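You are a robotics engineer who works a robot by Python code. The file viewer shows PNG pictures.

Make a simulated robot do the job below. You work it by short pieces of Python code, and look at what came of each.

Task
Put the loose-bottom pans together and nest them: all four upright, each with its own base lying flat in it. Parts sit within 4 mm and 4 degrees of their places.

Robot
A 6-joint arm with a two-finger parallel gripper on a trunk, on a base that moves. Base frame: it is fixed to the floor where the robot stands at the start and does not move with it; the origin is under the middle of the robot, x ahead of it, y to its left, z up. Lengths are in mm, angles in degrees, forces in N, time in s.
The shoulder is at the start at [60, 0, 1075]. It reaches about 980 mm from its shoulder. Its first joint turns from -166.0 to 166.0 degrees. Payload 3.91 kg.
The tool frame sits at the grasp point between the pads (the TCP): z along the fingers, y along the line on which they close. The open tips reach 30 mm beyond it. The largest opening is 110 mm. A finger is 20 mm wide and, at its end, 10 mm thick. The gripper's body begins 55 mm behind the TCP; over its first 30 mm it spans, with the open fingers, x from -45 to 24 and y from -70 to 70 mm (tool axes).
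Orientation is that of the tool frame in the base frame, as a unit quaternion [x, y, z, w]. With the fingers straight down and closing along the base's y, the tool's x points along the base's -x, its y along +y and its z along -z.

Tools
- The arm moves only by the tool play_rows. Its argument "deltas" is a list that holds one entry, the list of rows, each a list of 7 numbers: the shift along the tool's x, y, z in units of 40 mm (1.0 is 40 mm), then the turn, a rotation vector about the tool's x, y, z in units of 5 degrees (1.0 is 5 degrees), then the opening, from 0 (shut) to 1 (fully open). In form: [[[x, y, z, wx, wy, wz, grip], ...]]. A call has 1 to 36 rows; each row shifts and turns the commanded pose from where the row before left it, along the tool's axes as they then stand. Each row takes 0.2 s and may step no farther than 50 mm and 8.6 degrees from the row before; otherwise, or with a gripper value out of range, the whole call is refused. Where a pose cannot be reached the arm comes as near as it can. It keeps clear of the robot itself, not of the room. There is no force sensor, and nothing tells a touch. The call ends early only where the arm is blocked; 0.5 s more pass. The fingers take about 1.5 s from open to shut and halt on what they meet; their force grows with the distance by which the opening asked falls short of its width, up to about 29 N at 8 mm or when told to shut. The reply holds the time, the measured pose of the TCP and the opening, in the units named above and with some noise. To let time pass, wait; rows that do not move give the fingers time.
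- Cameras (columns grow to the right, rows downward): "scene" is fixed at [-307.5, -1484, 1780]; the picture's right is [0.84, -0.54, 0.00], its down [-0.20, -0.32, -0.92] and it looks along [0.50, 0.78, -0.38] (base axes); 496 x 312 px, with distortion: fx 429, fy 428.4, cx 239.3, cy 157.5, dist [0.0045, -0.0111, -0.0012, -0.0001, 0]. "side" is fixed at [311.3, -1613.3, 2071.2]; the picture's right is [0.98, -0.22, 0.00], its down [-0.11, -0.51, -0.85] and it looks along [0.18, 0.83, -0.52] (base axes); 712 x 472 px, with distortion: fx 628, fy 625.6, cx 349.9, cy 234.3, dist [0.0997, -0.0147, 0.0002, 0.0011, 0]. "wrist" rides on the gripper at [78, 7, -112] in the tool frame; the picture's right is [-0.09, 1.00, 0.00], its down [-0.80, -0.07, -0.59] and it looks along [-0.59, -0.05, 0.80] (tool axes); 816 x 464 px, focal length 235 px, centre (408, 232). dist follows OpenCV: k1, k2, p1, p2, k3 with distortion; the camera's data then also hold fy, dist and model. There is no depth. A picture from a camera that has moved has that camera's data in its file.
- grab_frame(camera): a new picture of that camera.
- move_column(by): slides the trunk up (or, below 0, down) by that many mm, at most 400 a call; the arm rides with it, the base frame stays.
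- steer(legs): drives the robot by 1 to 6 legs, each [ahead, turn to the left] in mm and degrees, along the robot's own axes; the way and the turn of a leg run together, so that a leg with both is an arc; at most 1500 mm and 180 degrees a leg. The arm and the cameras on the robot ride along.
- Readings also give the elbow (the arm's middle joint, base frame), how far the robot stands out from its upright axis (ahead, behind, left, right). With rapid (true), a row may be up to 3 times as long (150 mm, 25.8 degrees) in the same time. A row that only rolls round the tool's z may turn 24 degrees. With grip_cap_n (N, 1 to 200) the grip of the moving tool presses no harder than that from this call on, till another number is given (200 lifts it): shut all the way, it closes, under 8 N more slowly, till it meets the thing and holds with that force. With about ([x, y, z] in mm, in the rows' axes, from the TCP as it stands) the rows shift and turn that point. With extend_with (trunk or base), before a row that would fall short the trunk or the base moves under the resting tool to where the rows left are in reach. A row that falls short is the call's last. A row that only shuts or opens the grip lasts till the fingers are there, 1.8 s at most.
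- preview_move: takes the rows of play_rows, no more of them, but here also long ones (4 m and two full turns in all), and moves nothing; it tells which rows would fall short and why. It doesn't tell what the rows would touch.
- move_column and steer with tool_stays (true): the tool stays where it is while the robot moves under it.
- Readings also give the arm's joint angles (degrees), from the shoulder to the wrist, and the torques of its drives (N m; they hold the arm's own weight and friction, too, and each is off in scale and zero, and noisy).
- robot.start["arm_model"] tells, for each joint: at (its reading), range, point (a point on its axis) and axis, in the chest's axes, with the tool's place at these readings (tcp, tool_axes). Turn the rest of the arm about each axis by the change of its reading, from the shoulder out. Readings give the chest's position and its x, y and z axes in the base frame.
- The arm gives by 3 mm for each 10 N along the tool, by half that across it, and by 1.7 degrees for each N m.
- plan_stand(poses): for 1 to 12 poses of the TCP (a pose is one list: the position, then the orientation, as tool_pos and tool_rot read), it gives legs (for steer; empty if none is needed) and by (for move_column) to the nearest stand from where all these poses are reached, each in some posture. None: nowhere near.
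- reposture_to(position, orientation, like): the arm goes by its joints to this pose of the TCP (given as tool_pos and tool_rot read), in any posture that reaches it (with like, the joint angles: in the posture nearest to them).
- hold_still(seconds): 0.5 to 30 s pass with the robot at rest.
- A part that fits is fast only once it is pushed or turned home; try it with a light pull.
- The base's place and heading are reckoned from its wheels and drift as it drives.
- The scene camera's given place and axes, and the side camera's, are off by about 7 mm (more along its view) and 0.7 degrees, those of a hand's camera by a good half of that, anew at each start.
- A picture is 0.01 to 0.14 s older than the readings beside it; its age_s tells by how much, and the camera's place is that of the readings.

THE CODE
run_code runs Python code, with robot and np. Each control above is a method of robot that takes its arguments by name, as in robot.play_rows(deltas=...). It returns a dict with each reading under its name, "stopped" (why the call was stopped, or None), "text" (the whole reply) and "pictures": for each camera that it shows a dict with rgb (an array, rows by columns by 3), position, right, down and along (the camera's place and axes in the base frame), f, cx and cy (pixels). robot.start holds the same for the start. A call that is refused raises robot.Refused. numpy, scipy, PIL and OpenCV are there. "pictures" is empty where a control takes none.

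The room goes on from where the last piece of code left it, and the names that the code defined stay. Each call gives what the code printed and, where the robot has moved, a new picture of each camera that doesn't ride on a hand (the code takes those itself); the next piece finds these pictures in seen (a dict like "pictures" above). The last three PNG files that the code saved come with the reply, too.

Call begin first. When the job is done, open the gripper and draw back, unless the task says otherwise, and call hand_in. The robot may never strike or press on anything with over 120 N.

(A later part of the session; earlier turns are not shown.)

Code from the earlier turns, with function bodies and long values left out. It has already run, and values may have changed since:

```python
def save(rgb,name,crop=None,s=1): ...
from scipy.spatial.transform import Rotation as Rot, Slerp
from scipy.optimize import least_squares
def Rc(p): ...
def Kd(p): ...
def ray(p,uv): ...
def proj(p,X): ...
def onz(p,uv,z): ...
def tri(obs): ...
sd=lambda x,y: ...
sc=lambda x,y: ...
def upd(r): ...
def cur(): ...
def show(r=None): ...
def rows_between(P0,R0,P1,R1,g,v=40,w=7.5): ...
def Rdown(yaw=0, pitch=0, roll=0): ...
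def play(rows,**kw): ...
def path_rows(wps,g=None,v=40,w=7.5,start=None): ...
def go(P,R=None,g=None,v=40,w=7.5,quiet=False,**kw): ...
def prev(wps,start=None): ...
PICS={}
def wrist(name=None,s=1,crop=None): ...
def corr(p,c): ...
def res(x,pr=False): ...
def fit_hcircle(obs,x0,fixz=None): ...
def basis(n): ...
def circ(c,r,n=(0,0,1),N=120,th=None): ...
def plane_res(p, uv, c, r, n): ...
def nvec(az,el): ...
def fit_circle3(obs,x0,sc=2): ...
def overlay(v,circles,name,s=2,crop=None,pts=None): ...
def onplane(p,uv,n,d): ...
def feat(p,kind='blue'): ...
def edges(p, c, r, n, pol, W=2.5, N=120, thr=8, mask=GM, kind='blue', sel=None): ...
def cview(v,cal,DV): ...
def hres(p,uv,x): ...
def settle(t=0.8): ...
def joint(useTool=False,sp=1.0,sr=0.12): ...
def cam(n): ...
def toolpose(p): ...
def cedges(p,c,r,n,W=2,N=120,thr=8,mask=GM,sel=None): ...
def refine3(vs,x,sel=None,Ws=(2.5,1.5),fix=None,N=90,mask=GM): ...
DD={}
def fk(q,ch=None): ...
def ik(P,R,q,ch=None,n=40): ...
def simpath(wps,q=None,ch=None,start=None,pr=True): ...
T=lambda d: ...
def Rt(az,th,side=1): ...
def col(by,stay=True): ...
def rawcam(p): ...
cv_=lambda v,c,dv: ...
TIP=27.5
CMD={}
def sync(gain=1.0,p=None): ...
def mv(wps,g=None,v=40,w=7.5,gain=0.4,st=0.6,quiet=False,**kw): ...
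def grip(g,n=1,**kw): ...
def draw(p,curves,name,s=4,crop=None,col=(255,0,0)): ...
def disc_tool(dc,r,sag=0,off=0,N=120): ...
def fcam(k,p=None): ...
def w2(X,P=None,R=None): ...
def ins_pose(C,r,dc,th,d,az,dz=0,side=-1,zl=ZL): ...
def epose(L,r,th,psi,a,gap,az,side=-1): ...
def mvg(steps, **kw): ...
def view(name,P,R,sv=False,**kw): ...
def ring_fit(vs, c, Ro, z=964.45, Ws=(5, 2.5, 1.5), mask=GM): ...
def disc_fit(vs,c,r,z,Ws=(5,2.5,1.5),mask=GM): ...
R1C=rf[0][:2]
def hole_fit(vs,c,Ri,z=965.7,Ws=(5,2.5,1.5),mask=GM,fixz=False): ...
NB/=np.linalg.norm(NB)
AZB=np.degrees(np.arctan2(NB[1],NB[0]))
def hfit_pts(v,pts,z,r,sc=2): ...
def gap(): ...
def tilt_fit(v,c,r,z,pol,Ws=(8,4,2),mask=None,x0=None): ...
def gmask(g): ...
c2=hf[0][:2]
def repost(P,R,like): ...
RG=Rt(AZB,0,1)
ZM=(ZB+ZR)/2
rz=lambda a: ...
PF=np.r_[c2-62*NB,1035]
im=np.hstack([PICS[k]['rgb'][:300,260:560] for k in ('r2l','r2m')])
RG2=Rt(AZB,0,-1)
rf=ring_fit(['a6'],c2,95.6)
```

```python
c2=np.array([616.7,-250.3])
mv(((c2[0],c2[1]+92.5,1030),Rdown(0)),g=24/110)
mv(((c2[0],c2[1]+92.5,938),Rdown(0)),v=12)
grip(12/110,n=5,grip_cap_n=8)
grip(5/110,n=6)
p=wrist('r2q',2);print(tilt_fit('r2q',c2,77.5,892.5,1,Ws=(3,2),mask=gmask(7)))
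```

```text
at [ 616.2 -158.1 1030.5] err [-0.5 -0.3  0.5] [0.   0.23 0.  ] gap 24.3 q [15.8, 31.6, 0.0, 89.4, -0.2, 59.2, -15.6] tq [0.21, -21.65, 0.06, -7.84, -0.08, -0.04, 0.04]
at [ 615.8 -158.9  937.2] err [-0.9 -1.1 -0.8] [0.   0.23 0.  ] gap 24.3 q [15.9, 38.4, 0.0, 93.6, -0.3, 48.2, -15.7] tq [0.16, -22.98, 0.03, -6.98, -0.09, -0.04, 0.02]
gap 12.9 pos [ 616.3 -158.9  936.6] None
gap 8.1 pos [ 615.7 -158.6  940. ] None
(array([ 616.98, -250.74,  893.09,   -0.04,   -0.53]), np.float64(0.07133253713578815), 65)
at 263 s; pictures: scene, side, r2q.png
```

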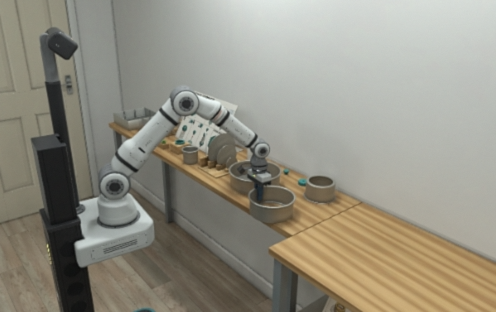

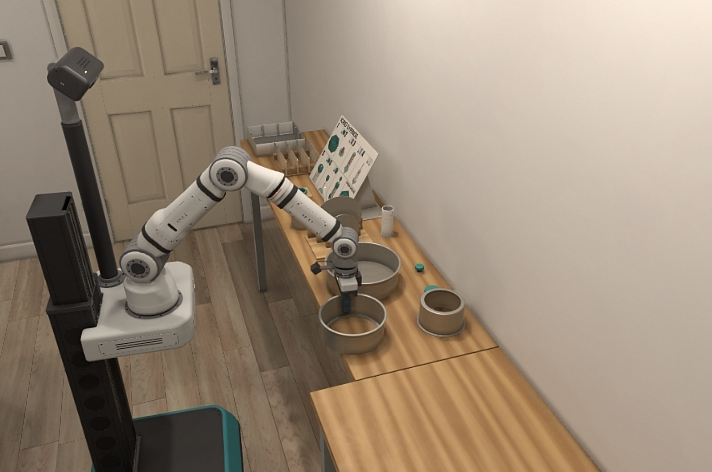

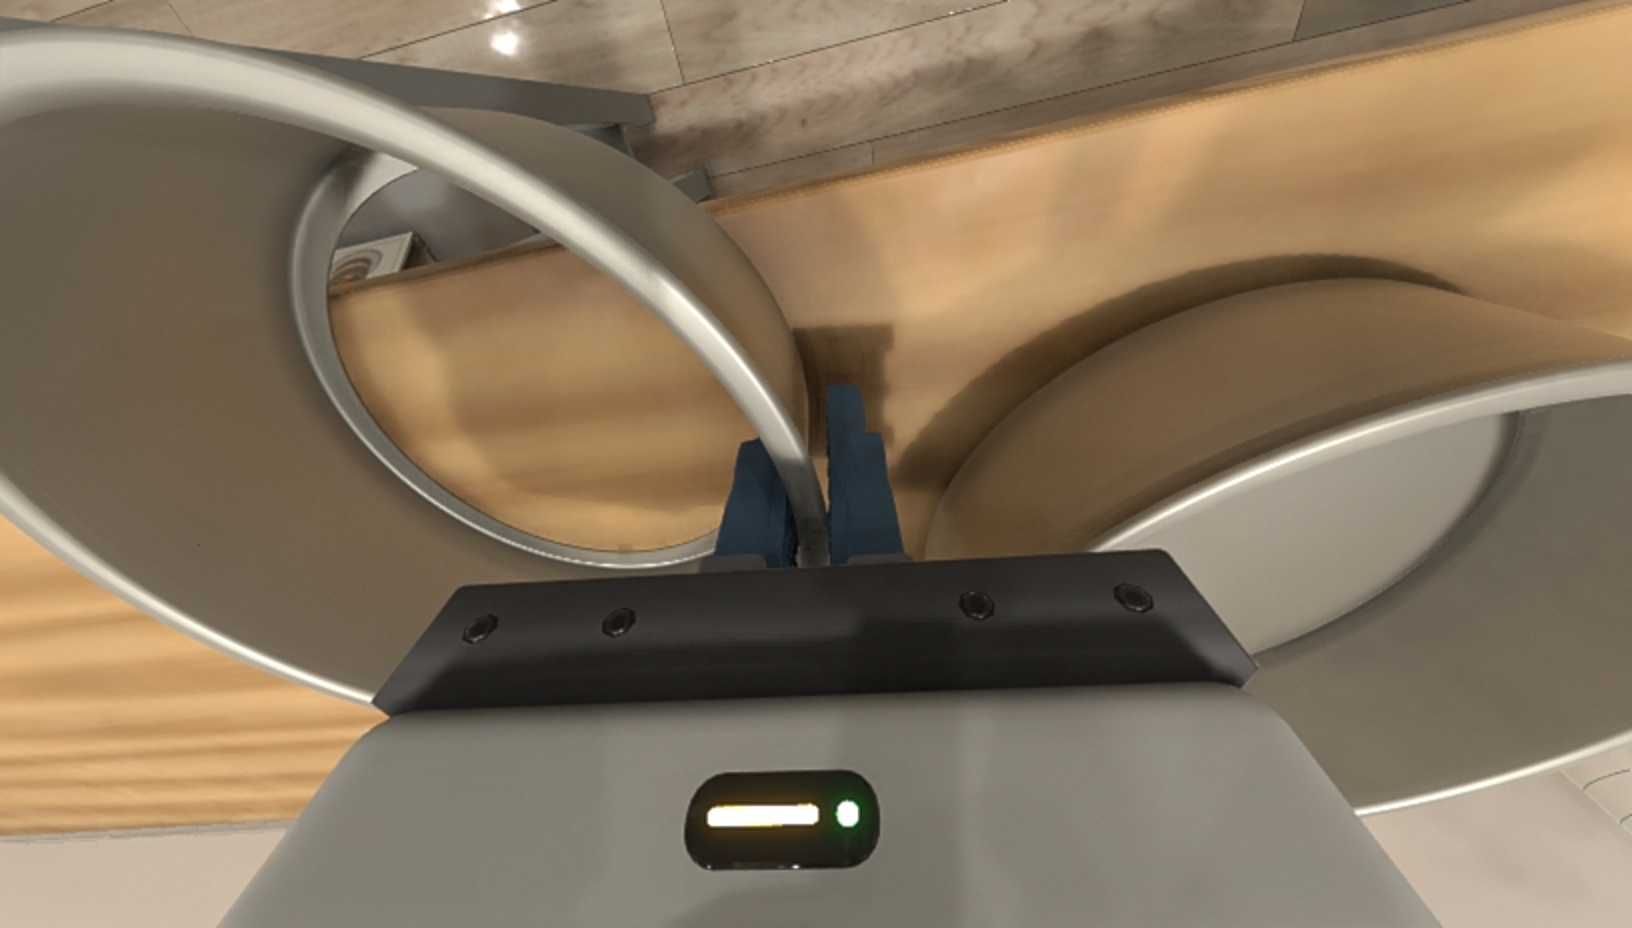

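```python
mv((CMD['P']+[0,0,12],None),v=3,gain=0)
p=wrist('r2r');t_=tilt_fit('r2r',c2,77.5,899,1,Ws=(10,5,2),mask=gmask(7),x0=[617,-246,899,0,-3.5]);print(t_)
mv((CMD['P']+[0,0,20],None),v=3,gain=0)
p=wrist('r2s',2);t_=tilt_fit('r2s',c2,77.5,899,1,Ws=(10,5,2),mask=gmask(7),x0=[617,-242,914,0,-6.5]);print(t_)
```

```text
at [ 616.9 -158.   949.9] err [0.56 0.24 0.22] [0.   0.25 0.  ] gap 8.1 q [15.9, 37.5, 0.0, 93.1, -0.2, 49.6, -15.7] tq [-0.05, -23.48, 0.02, -7.42, -0.14, -0.06, 0.07]
(array([ 611.4 , -221.74,  906.43,    4.3 ,   12.04]), np.float64(0.43110398084450563), 44)
at [ 617.3 -158.4  970.5] err [ 0.96 -0.16  0.82] [ 0.11  0.25 -0.  ] gap 8.0 q [15.9, 35.9, 0.0, 92.4, 0.1, 52.0, -15.9] tq [0.03, -23.48, 0.19, -7.85, -0.22, -0.08, 0.04]
(array([ 613.17, -236.08,  913.17,   -3.73,    3.37]), np.float64(0.48002704966342846), 54)
at 267 s; pictures: scene, side, r2r.png, r2s.png
```

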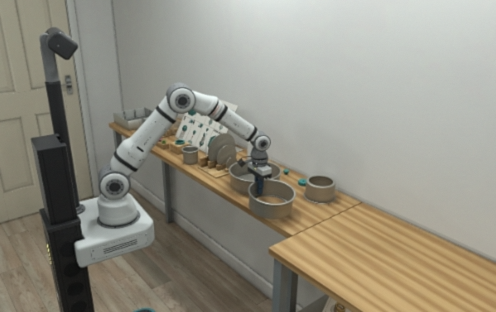

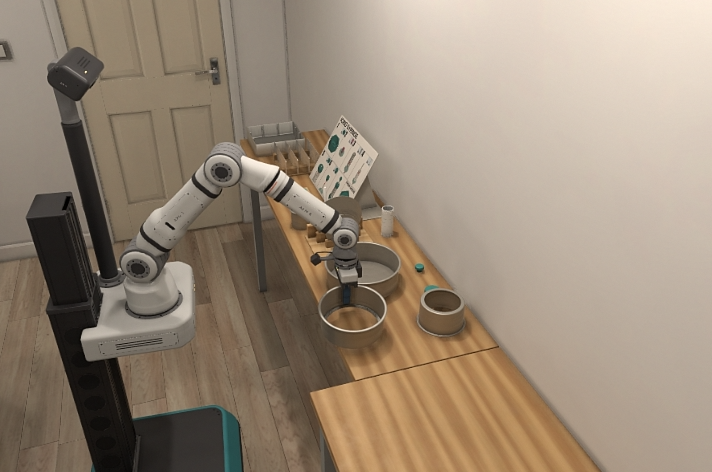

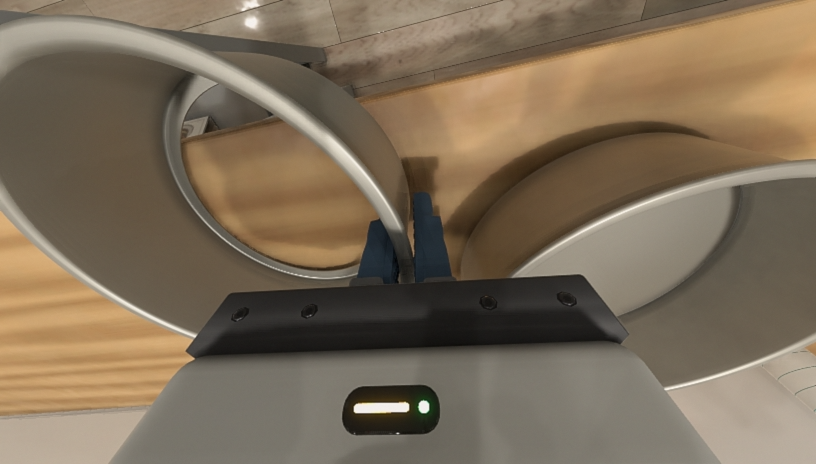

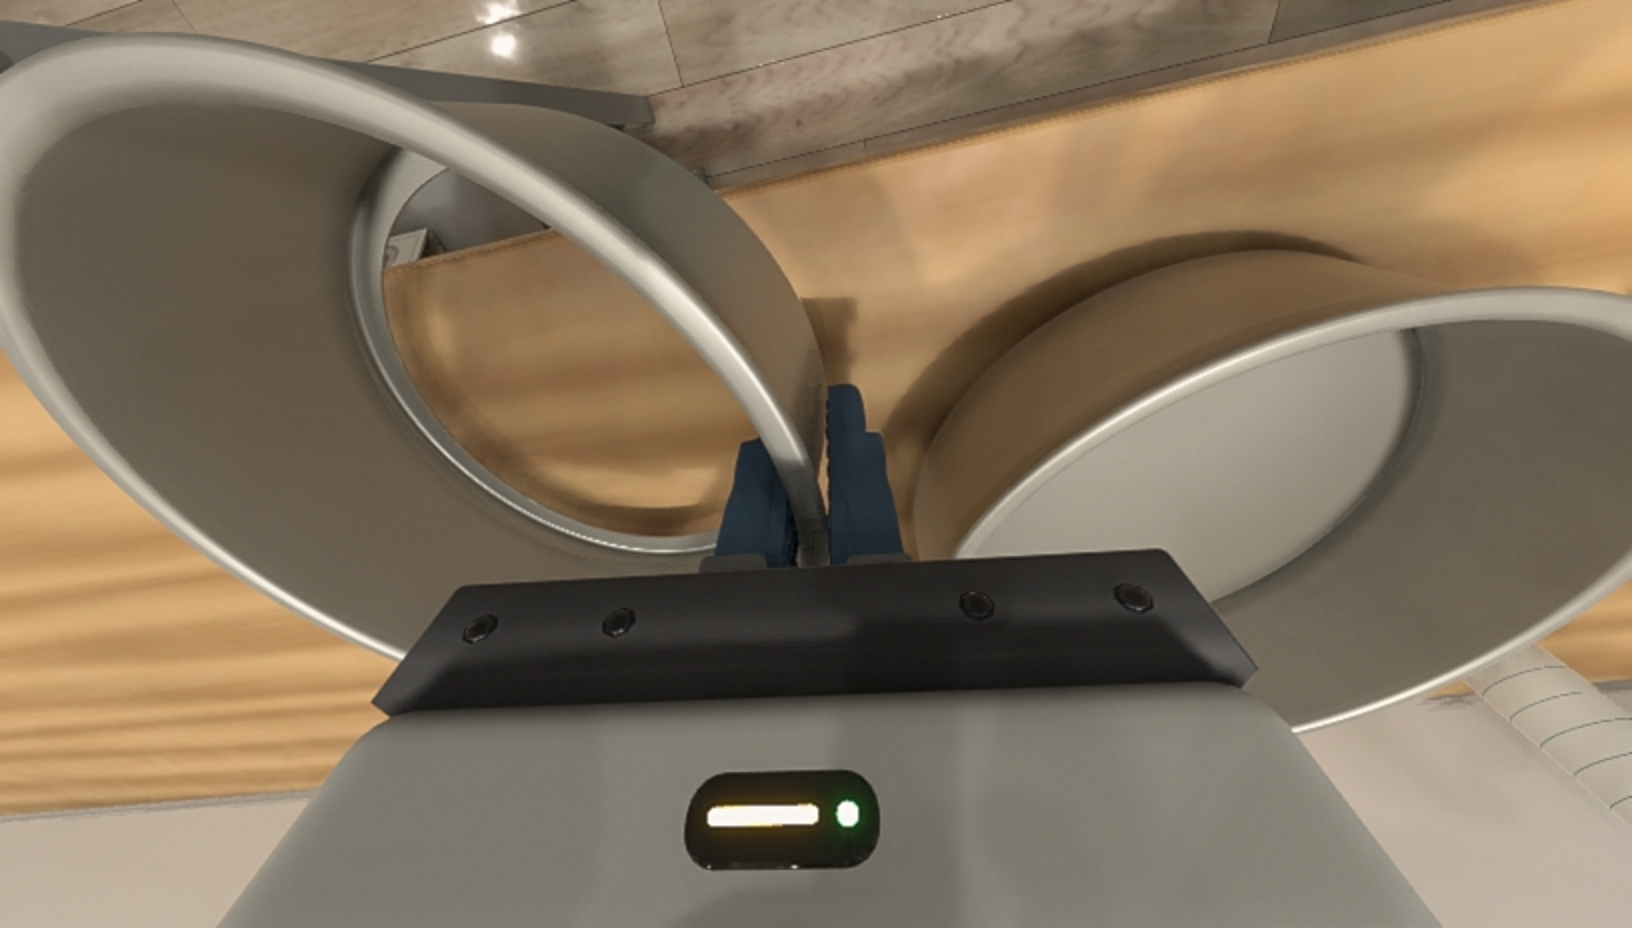

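```python
def ringpts(v,hole,rim,Ri,Ro,x0,sc=2):
    q=cam(v)
    def f(x):
        n=np.array([np.radians(x[3]),np.radians(x[4]),1.]);n/=np.linalg.norm(n)
        return np.r_[plane_res(q,np.array(hole,float)/sc,x[:3]+3*n,Ri,n),plane_res(q,np.array(rim,float)/sc,x[:3]+74*n,Ro,n)]
    s_=least_squares(f,x0,loss='soft_l1',jac='3-point');return s_.x,s_.fun
print(ringpts('r2s',[(384,270),(400,345),(470,450),(560,510),(650,537),(450,168)],[(170,33),(0,78),(200,545),(400,657),(0,333),(500,135),(700,295)],77.5,96,[617,-242,912,0,-6.5]))
print(ringpts('r2q',[(328,280),(345,360),(430,477),(520,528),(630,551),(420,168)],[(70,27),(0,510),(200,632),(370,706),(500,146),(700,300)],77.5,96,[617,-250,890,0,0]))
```

```text
(array([ 615.75, -236.62,  915.91,    1.43,   -6.85]), array([-0.51,  1.03,  0.48,  1.59,  1.22,  0.67, -0.15,  0.27, -1.23, -0.41, -0.22, -1.37,  3.1 ]))
(array([ 616.  , -244.1 ,  894.89,    1.44,   -0.88]), array([-0.3 ,  1.26, -0.4 ,  1.34,  2.56,  0.85,  0.13, -1.17,  1.33, -1.68, -2.73,  1.98]))
at 267 s; pictures: none, as the robot has not moved
```

```python
def pinch_pose(C,rb,phi,zbead,tilt,depth=25,flip=False):
    # phi: direction (deg) from the ring centre to the pinch; tool y lies along +-that direction
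    u=np.array([np.cos(np.radians(phi)),np.sin(np.radians(phi)),0]);t=np.radians(tilt)
    z=-u*np.sin(t)-np.array([0,0,1.])*np.cos(t);y=u*np.cos(t)-np.array([0,0,1.])*np.sin(t)
    if flip:y=-y
    R=np.array([np.cross(y,z),y,z]).T
    return np.array([C[0],C[1],zbead])+rb*u+depth*z,R
mv(pinch_pose(c2,92.5,90,963+30,6.5),v=4,w=1.5,gain=0)
c2=np.array([690.,-262.])
mv(pinch_pose(c2,92.5,90,963+12,6.5),v=8,gain=0)
p=wrist('r2t');print(tilt_fit('r2t',c2,77.5,904.5,1,Ws=(3,2,1.5),mask=gmask(8)))
assert gap()>7
mv(pinch_pose(c2,92.5,90,963,6.5),v=2,gain=0)
p=wrist('r2u');print(tilt_fit('r2u',c2,77.5,892.5,1,Ws=(3,2,1.5),mask=gmask(8)))
```

```text
at [ 616.1 -161.3  968.2] err [-0.6  -0.67  0.04] [ 0.08 -0.01 -0.11] gap 8.1 q [13.9, 35.4, 0.0, 93.9, -8.1, 49.5, -8.7] tq [0.19, -23.07, 0.09, -7.99, -0.32, -0.12, 0.07]
at [ 689.8 -172.   950.7] err [-0.2   0.33  0.54] [ 0.08 -0.    0.  ] gap 8.1 q [13.4, 46.2, 0.0, 76.4, -7.5, 56.1, -9.3] tq [0.29, -27.48, 0.02, -8.17, -0.36, -0.13, 0.08]
(array([ 689.78, -262.36,  904.65,    0.43,    0.57]), np.float64(0.09104116065594975), 42)
at [ 689.7 -172.5  938.6] err [-0.3  -0.17  0.44] [ 0.08 -0.    0.  ] gap 8.1 q [13.4, 47.1, 0.0, 76.8, -7.6, 54.8, -9.1] tq [0.21, -27.18, 0.1, -8.33, -0.33, -0.11, 0.06]
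(array([ 689.63, -262.39,  894.01,    0.15,   -0.14]), np.float64(0.09817475418259064), 64)
at 274 s; pictures: scene, side, r2t.png, r2u.png
```

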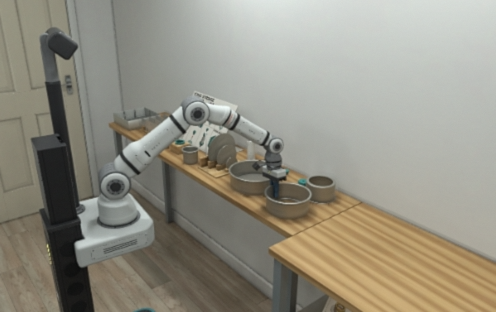

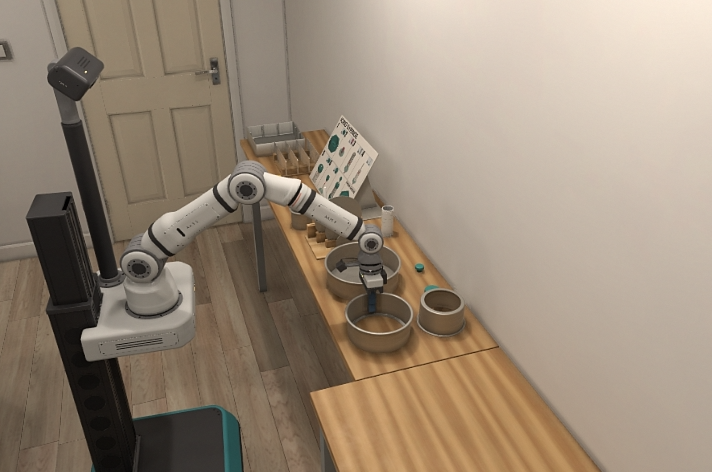

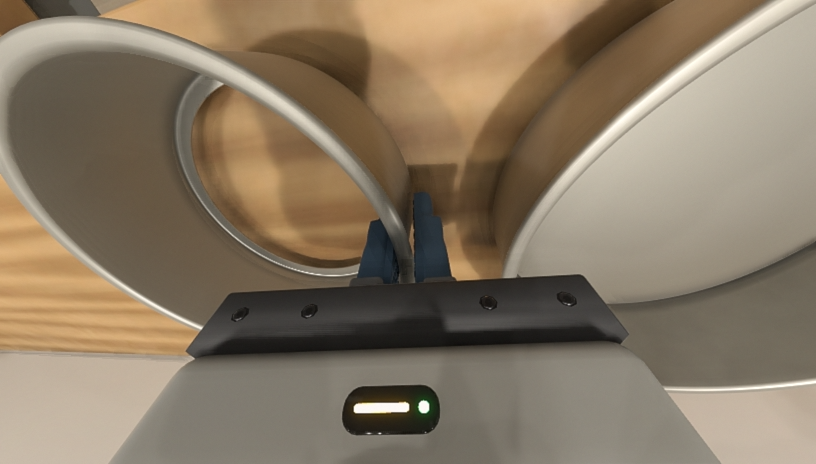

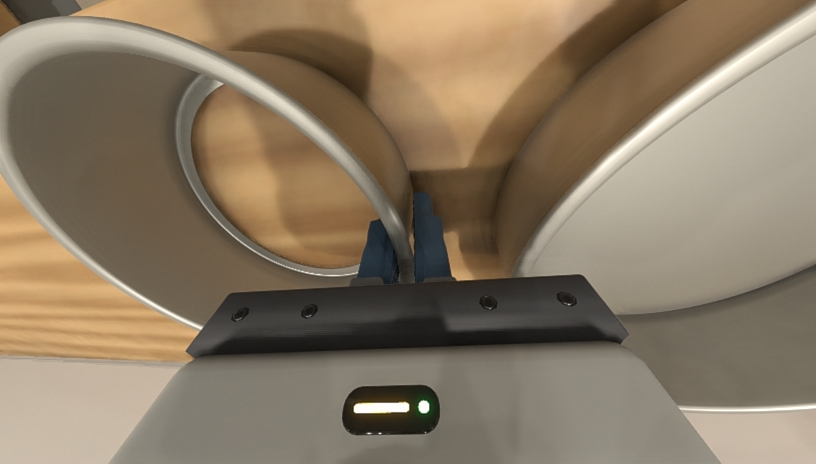

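```python
mv(pinch_pose(c2,92.5,90,961.8,6.5),v=1,gain=0)
grip(16/110,n=3)
mv((CMD['P']-80*CMD['R'][:,2],None),v=8)
view('a7',(700,-250,1110),Rdown(-15),g=1.0,grip_cap_n=29)
view('a8',(660,-170,1130),Rdown(-60))
print(ring_fit(['a7','a8'],c2,95.6),hole_fit(['a7','a8'],c2,77.5,z=892.3),ring_fit(['a7','a8'],R1C,121))
mv([((650,0,1170),Rdown(0)),((678.4,261.5,1150),Rdown(6.1))],g=0.27)
mv(((678.4,261.5,1110),Rdown(6.1)),v=15)
p=wrist('d2a');q=cam(p)
x=DD[2][0];draw(q,[circ(x[:3],86,nvec(x[4],x[5]))],'a.png',5,(330,0,490,290))
```

```text
at [ 689.4 -173.9  937.2] err [-0.6  -1.57  0.24] [ 0.08 -0.    0.  ] gap 8.1 q [13.5, 47.1, 0.0, 76.8, -7.6, 54.8, -9.1] tq [0.29, -26.55, -0.04, -7.97, -0.36, -0.11, 0.06]
gap 16.2 pos [ 689.1 -173.4  936.9] None
at [ 689.3 -163.4 1016.3] err [-0.7  -0.13 -0.15] [ 0.08 -0.    0.  ] gap 16.2 q [12.6, 41.8, 0.0, 73.8, -7.0, 63.2, -9.5] tq [0.25, -24.74, 0.16, -7.95, -0.2, -0.1, 0.05]
(array([ 689.05, -263.08,  963.6 ]), np.float64(0.3060325048784604), 352) (array([ 689.5 , -263.16,  892.35]), np.float64(0.11215897292068569), 111) (array([704.56,  -1.39, 963.22]), np.float64(0.26805273675006364), 165)
at [ 678.6  262.4 1149.1] err [ 0.2  0.9 -0.9] [-0.11 -0.01 -0.26] gap 29.5 q [-23.0, 42.9, 0.0, 50.6, -0.1, 86.4, 17.2] tq [0.4, -25.61, 0.04, -8.94, -0.05, 0.03, 0.03]
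at [ 678.3  261.  1110.5] err [-0.1 -0.5  0.5] [0.   0.   0.09] gap 29.5 q [-22.9, 43.1, 0.0, 56.3, -0.1, 80.6, 16.7] tq [0.16, -25.87, 0.1, -8.54, -0.07, -0.03, 0.09]
at 291 s; pictures: scene, side, d2a.png, a.png
```

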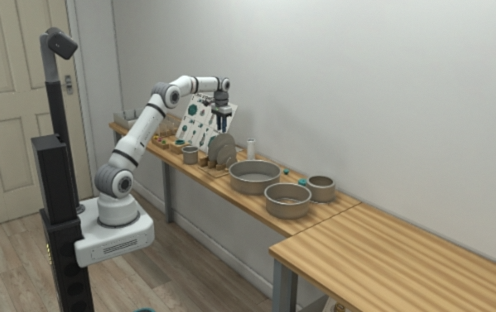

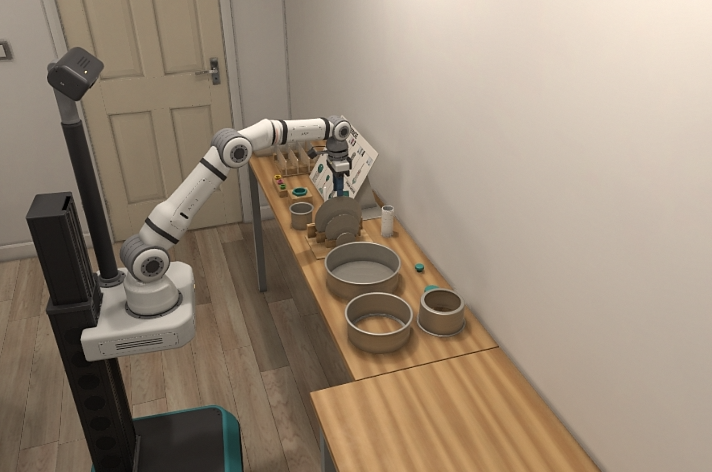

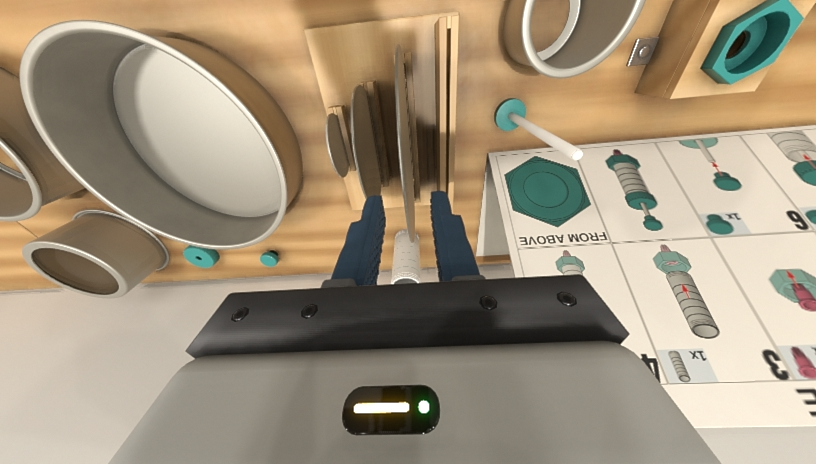

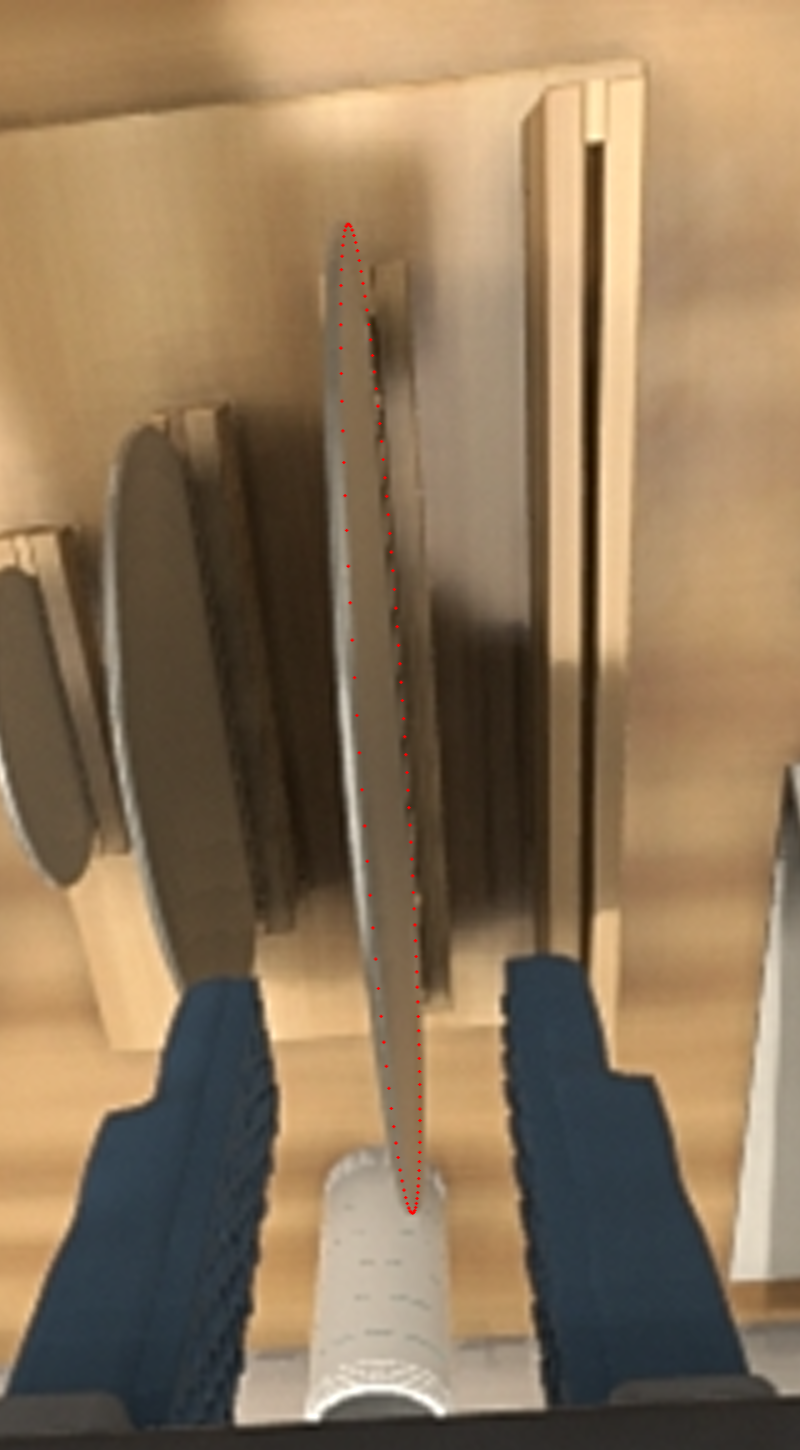

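```python
c2=np.array([689.3,-263.1])
mv(((678.5,259.4,1067),Rdown(6.0)),v=12)
p=wrist('d2b');Pg,Rg=toolpose(p);print(Pg)
grip(0,n=3)
assert 1<gap()<3
DC2=np.array([0,0,1067-983.5])
mv(((678.5,259.4,1087),Rdown(6.0)),v=5,gain=0)
p=wrist('d2c')
mv(((678.5,259.4,1150),Rdown(6.0)),v=12,gain=0)
mv(((450,235,1150),Rdown(6.0)),v=25,gain=0)
AZ2=-22.7
mv([((420,50,1200),Rdown(75)),((450,-165,1190),Rt(AZ2,55,-1))],v=25,w=5)
assert 1<gap()<3
col(-320);settle();sync(1.0)
mv(ins_pose(c2,86,DC2,31,4,AZ2,95),v=20,w=4)
p=wrist('d2d');q=cam(p);P,R=toolpose(p)
draw(q,[w2(disc_tool(DC2,86),P,R),circ((*c2,964.5),95.6),circ((*c2,892.3),77.5)],'a.png',4,(330,0,680,290),None)
draw(fcam('side'),[w2(disc_tool(DC2,86),P,R)[::3],circ((*c2,964.5),95.6,N=40)],'c.png',8,(290,230,440,360))
```

```text
at [ 679.2  258.6 1067.5] err [ 0.7 -0.8  0.5] [0.   0.   0.19] gap 29.5 q [-22.8, 43.9, 0.0, 61.5, -0.1, 74.6, 16.5] tq [0.3, -25.74, 0.04, -8.36, -0.07, -0.07, 0.04]
[ 678.59  258.58 1067.37]
gap 1.5 pos [ 679.2  260.3 1067.7] None
at [ 679.3  260.6 1087.4] err [0.8 1.2 0.4] [ 0.35 -0.1   0.31] gap 1.5 q [-22.7, 43.1, 0.0, 59.9, 0.3, 76.8, 16.4] tq [1.33, -26.64, 0.16, -8.2, -0.6, 0.1, 0.05]
at [ 678.2  260.7 1149.5] err [-0.3  1.3 -0.5] [0.   0.   0.31] gap 1.5 q [-22.8, 42.7, 0.0, 50.9, -0.1, 86.4, 16.6] tq [0.05, -26.57, -0.15, -8.77, -0.08, -0.04, 0.07]
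at [ 450.5  235.3 1151. ] err [0.5 0.3 1. ] [0.   0.   0.31] gap 1.5 q [-31.2, 8.8, 0.0, 103.7, -0.1, 67.5, 25.0] tq [0.19, -14.13, 0.03, -8.83, -0.07, -0.1, 0.08]
at [ 449.6 -164.5 1190.8] err [-0.4  0.5  0.8] [-0.02  0.09  0.03] gap 1.5 q [23.1, -12.4, 0.0, 125.9, 0.4, 31.5, -90.8] tq [-0.15, -6.81, -0.03, -9.38, -0.15, -0.96, 0.08]
column [-0.2, 0.4, 757.2] None
t 311.7 pos [ 449.6 -164.3 1191.3] x [-0.385, -0.923, 0.001] z [0.528, -0.221, -0.82] gap 1.5 q [23.1, -6.6, 0.0, 69.9, 0.2, 81.6, -90.4] stop None
at [ 626.7 -239.1 1074.7] err [-0.26 -2.08 -0.46] [ 0.2  -0.01  0.33] gap 1.5 q [22.9, 4.4, 0.0, 87.1, 1.0, 29.7, -90.9] tq [0.11, -14.28, 0.03, -10.4, -0.08, -1.37, 0.02]
at 316 s; pictures: scene, side, d2d.png, a.png, c.png
```

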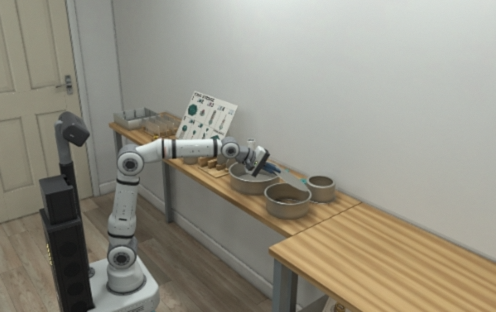

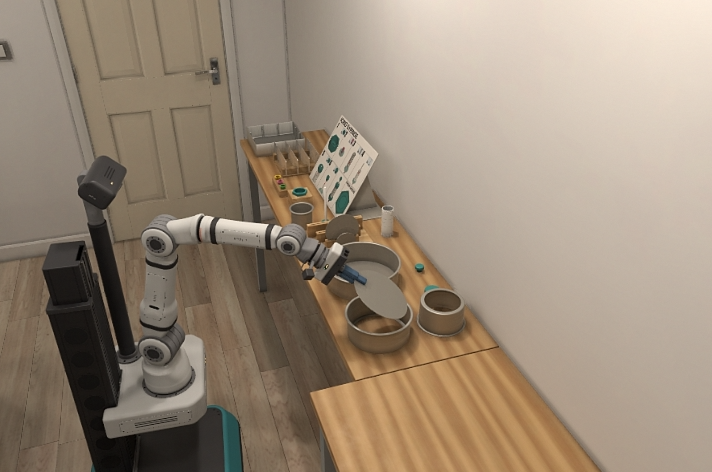

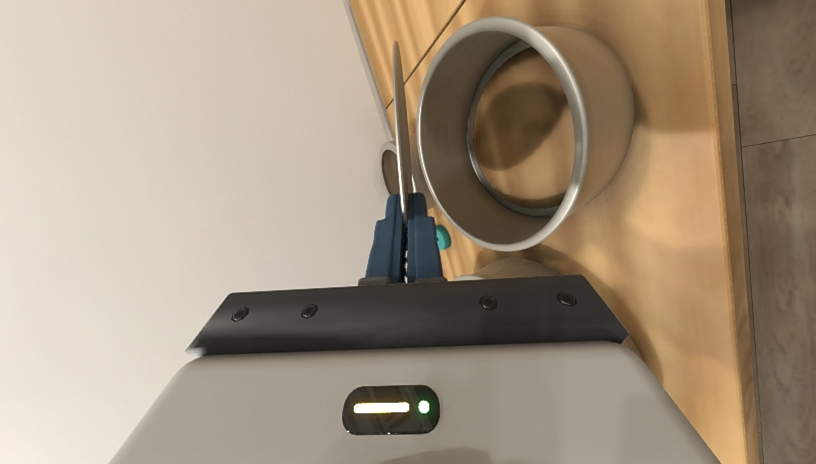

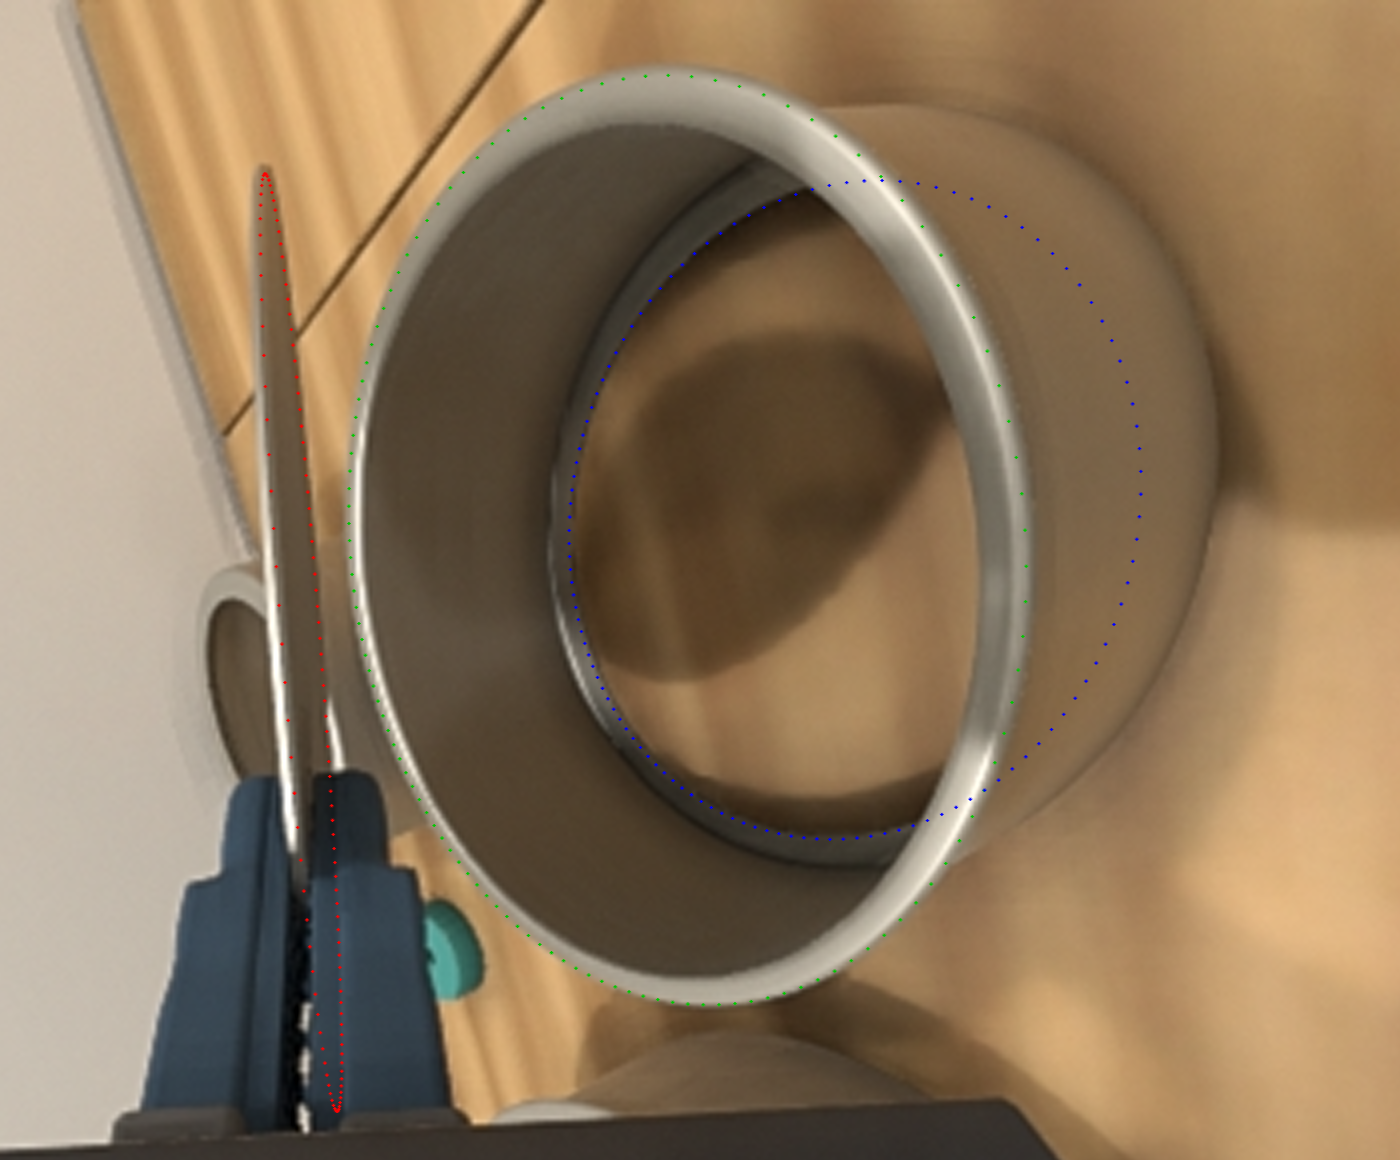

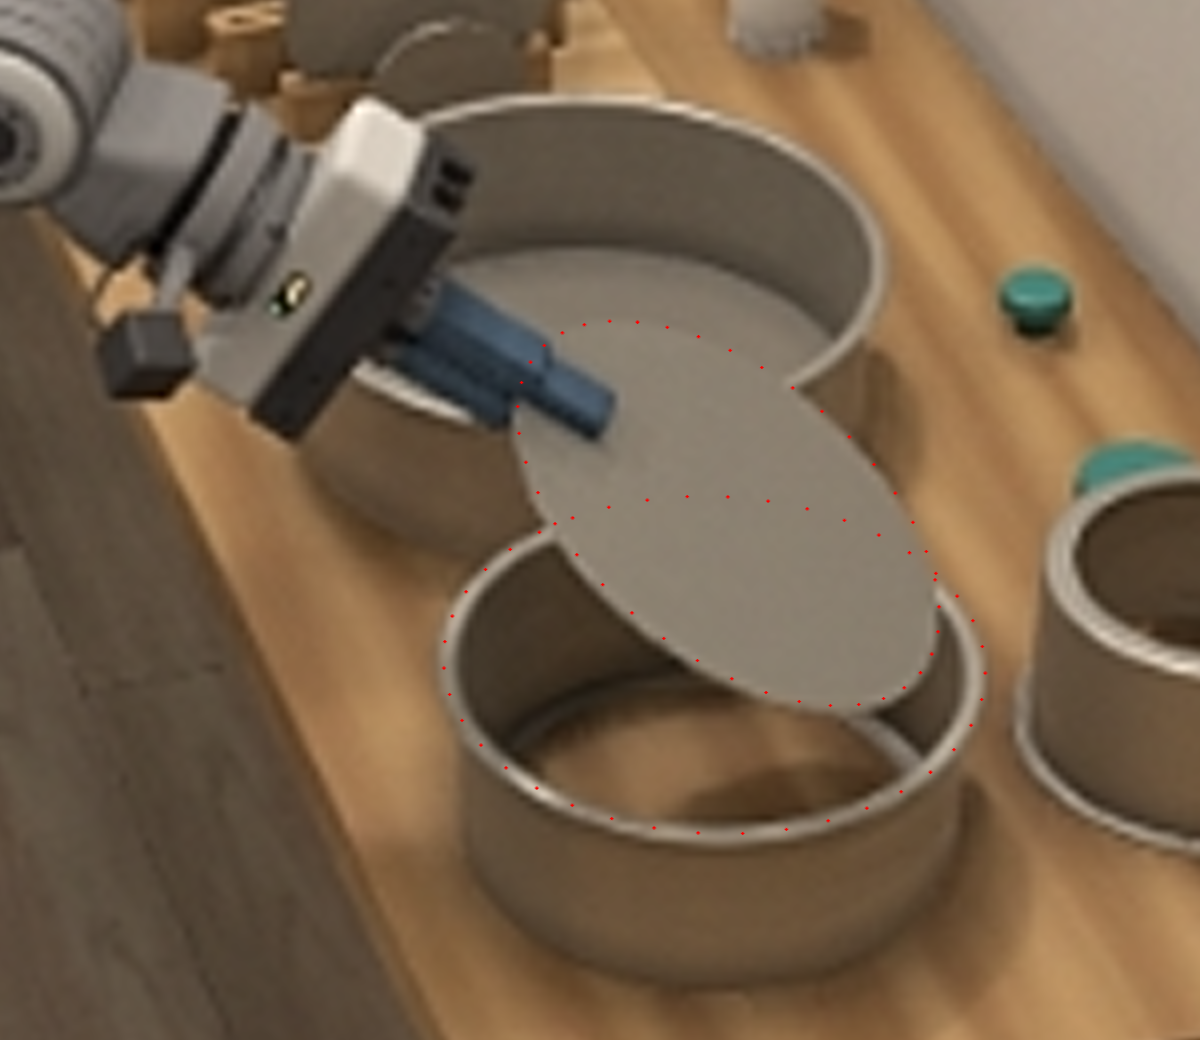

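```python
DC2=np.array([0.8,0,83.7])
mv(ins_pose(c2,86,DC2,31,4,AZ2,80),v=8,w=3)
mv(ins_pose(c2,86,DC2,31,4,AZ2,45),v=5,w=3,gain=0.3)
mv(ins_pose(c2,86,DC2,31,5,AZ2,18),v=4,w=3,gain=0.2)
mv(ins_pose(c2,86,DC2,31,9.5,AZ2,4),v=2.5,w=3,gain=0)
p=wrist('d2e');q=cam(p);P,R=toolpose(p)
X=w2(disc_tool(DC2,86),P,R);lo=X[X[:,2].argmin()];print('lowest',lo,np.linalg.norm(lo[:2]-c2))
draw(q,[X,circ((*c2,964.5),95.6),circ((*c2,892.3),77.5)],'a.png',4,(280,0,630,290),None)
```

```text
at [ 628.6 -235.3 1060.2] err [ 1.49  0.92 -0.06] [-0.07 -0.22 -0.27] gap 1.5 q [22.4, 4.2, 0.0, 89.8, -1.1, 26.8, -88.6] tq [0.37, -14.15, 0.05, -10.18, -0.08, -1.4, 0.03]
at [ 626.3 -235.8 1025.6] err [-0.81  0.42  0.34] [-0.07 -0.22 -0.27] gap 1.5 q [22.5, 4.2, 0.0, 95.3, -1.0, 21.3, -88.7] tq [0.19, -14.39, 0.07, -10.32, -0.11, -1.41, 0.04]
at [ 629.1 -238.   999.4] err [ 1.07 -1.4   1.14] [ 0.15 -0.11  0.22] gap 1.5 q [22.8, 4.7, 0.0, 98.6, 1.0, 17.6, -91.0] tq [0.14, -14.67, -0.03, -10.25, -0.07, -1.42, 0.0]
at [ 630.9 -238.1  984.3] err [-1.29  0.24  0.04] [ 0.15 -0.11  0.22] gap 1.5 q [22.8, 5.6, 0.0, 99.9, 1.1, 15.6, -91.2] tq [0.22, -14.81, 0.09, -10.34, -0.06, -1.43, 0.03]
lowest [ 765.5  -295.04  896.63] 82.62059964473744
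at 324 s; pictures: scene, side, d2e.png, a.png
```

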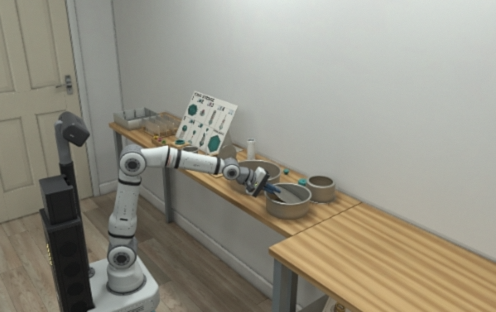

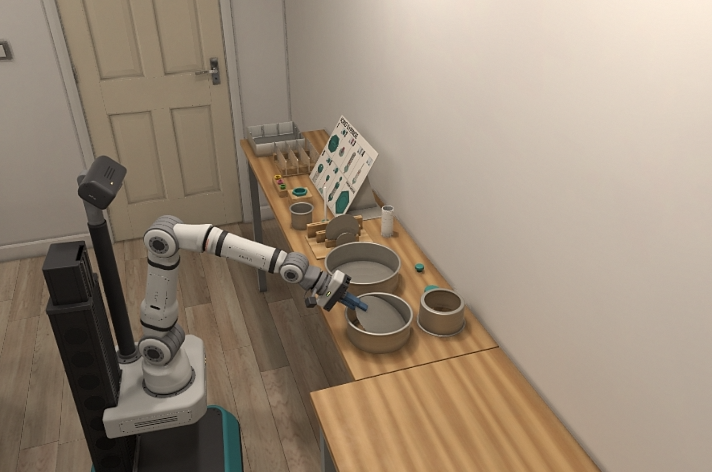

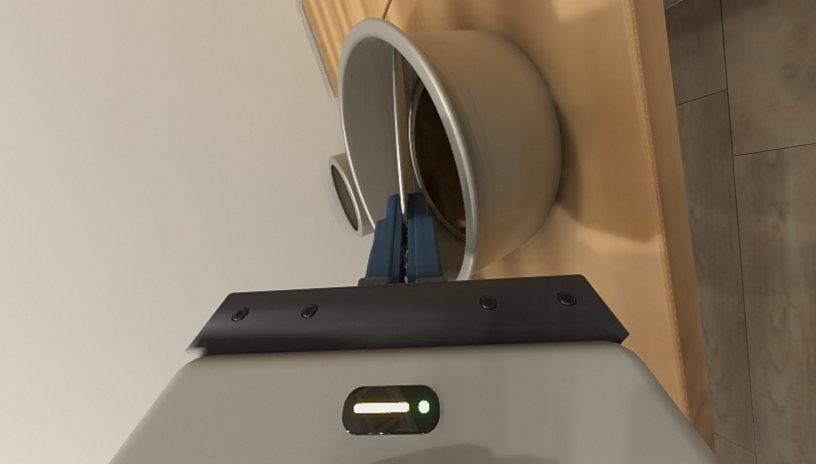

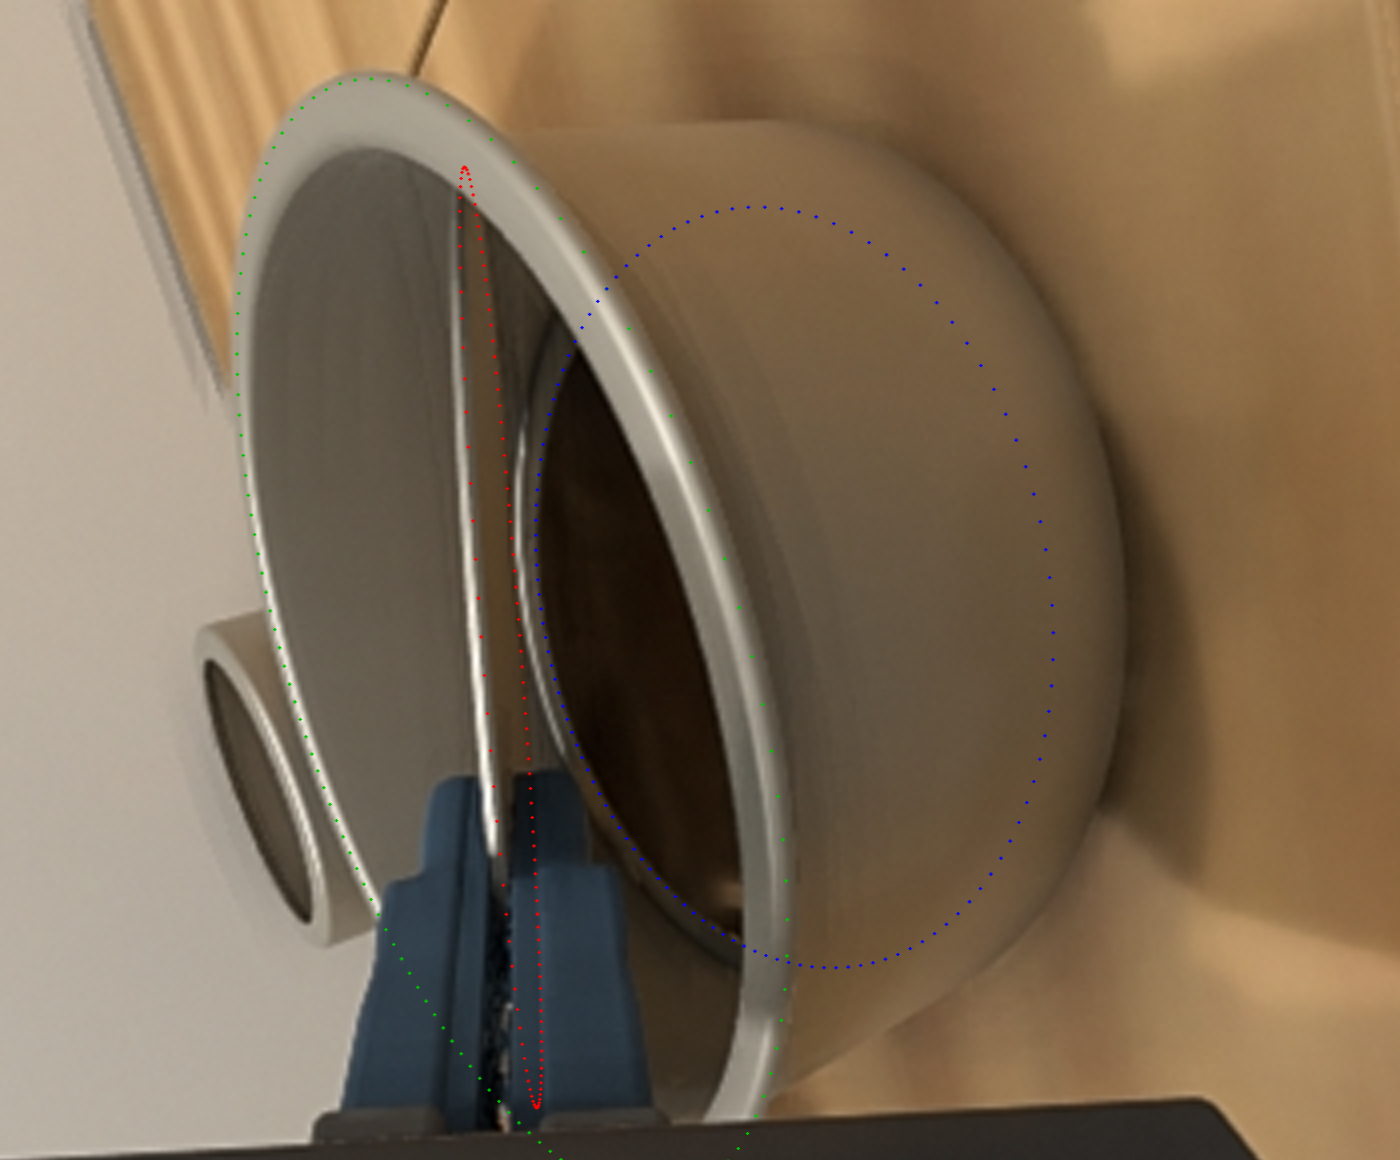

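```python
mv(ins_pose(c2,86,DC2,31,10.5,AZ2,0.5),v=2,w=3,gain=0)
L2=CMD['P']+CMD['R']@np.array([0,0.8,DC2[2]+86]);print(L2);a2=TIP+86-DC2[2]
mvg([(epose(L2,86,30,31,a2,10,AZ2),10)])
mvg([(epose(L2,86,30,31+(g-10)*0.25,a2,g,AZ2),g) for g in (18,26,34,42,50)])
p=wrist('d2f')
mvg([(epose(L2,86,30-(ps-41)/32*1.5,ps,a2,50,AZ2),50) for ps in np.arange(45,74,4)])
p=wrist('d2g')
mvg([(epose(L2,86,28.5,73,a,50,AZ2),50) for a in (22,14,8)],v=4)
mvg([(epose(L2,86,28.5-(8-a)*0.25,73,a,50,AZ2),50) for a in (4,0,-4,-8)],v=2)
mv((CMD['P']+np.array([-15,6,35]),None),v=15)
p=wrist('d2h',2)
```

```text
at [ 632.7 -238.3  980.3] err [-0.41  0.43 -0.46] [ 0.15 -0.11  0.22] gap 1.5 q [22.8, 5.9, 0.0, 100.1, 1.2, 15.1, -91.2] tq [0.24, -14.44, 0.06, -10.26, -0.08, -1.38, 0.05]
[ 766.92 -294.7   892.67]
at [ 633.2 -239.1  981.3] err [-0.5  -0.13 -0.47] gap 9.3 tq [0.09, -14.03, -0.07, -9.52, -0.1, -1.25, 0.03] None
at [ 646.5 -243.9  996. ] err [ 0.26  0.32 -0.03] gap 50.0 tq [0.14, -16.05, -0.06, -9.43, -0.12, -1.21, 0.03] None
at [ 650.  -245.9  979.2] err [-0.15 -0.04 -0.65] gap 50.1 tq [0.1, -21.48, 0.0, -8.63, -0.07, -0.69, 0.03] None
at [ 644.  -243.4 1000.3] err [-0.27 -0.   -0.4 ] gap 50.0 tq [0.22, -20.62, -0.01, -8.46, -0.09, -0.41, 0.04] None
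at [ 635.  -239.3 1005. ] err [-0.01  0.22 -0.26] gap 50.0 tq [0.25, -19.74, 0.1, -8.6, -0.07, -0.42, 0.03] None
at [ 621.  -233.  1039.5] err [ 0.99  0.52 -0.76] [-0.13  0.19  0.08] gap 50.0 q [22.5, 24.5, 0.0, 50.3, -0.2, 88.2, -90.0] tq [0.25, -19.56, 0.12, -8.08, -0.08, -0.45, 0.07]
at 339 s; pictures: scene, side, d2f.png, d2g.png, d2h.png
```

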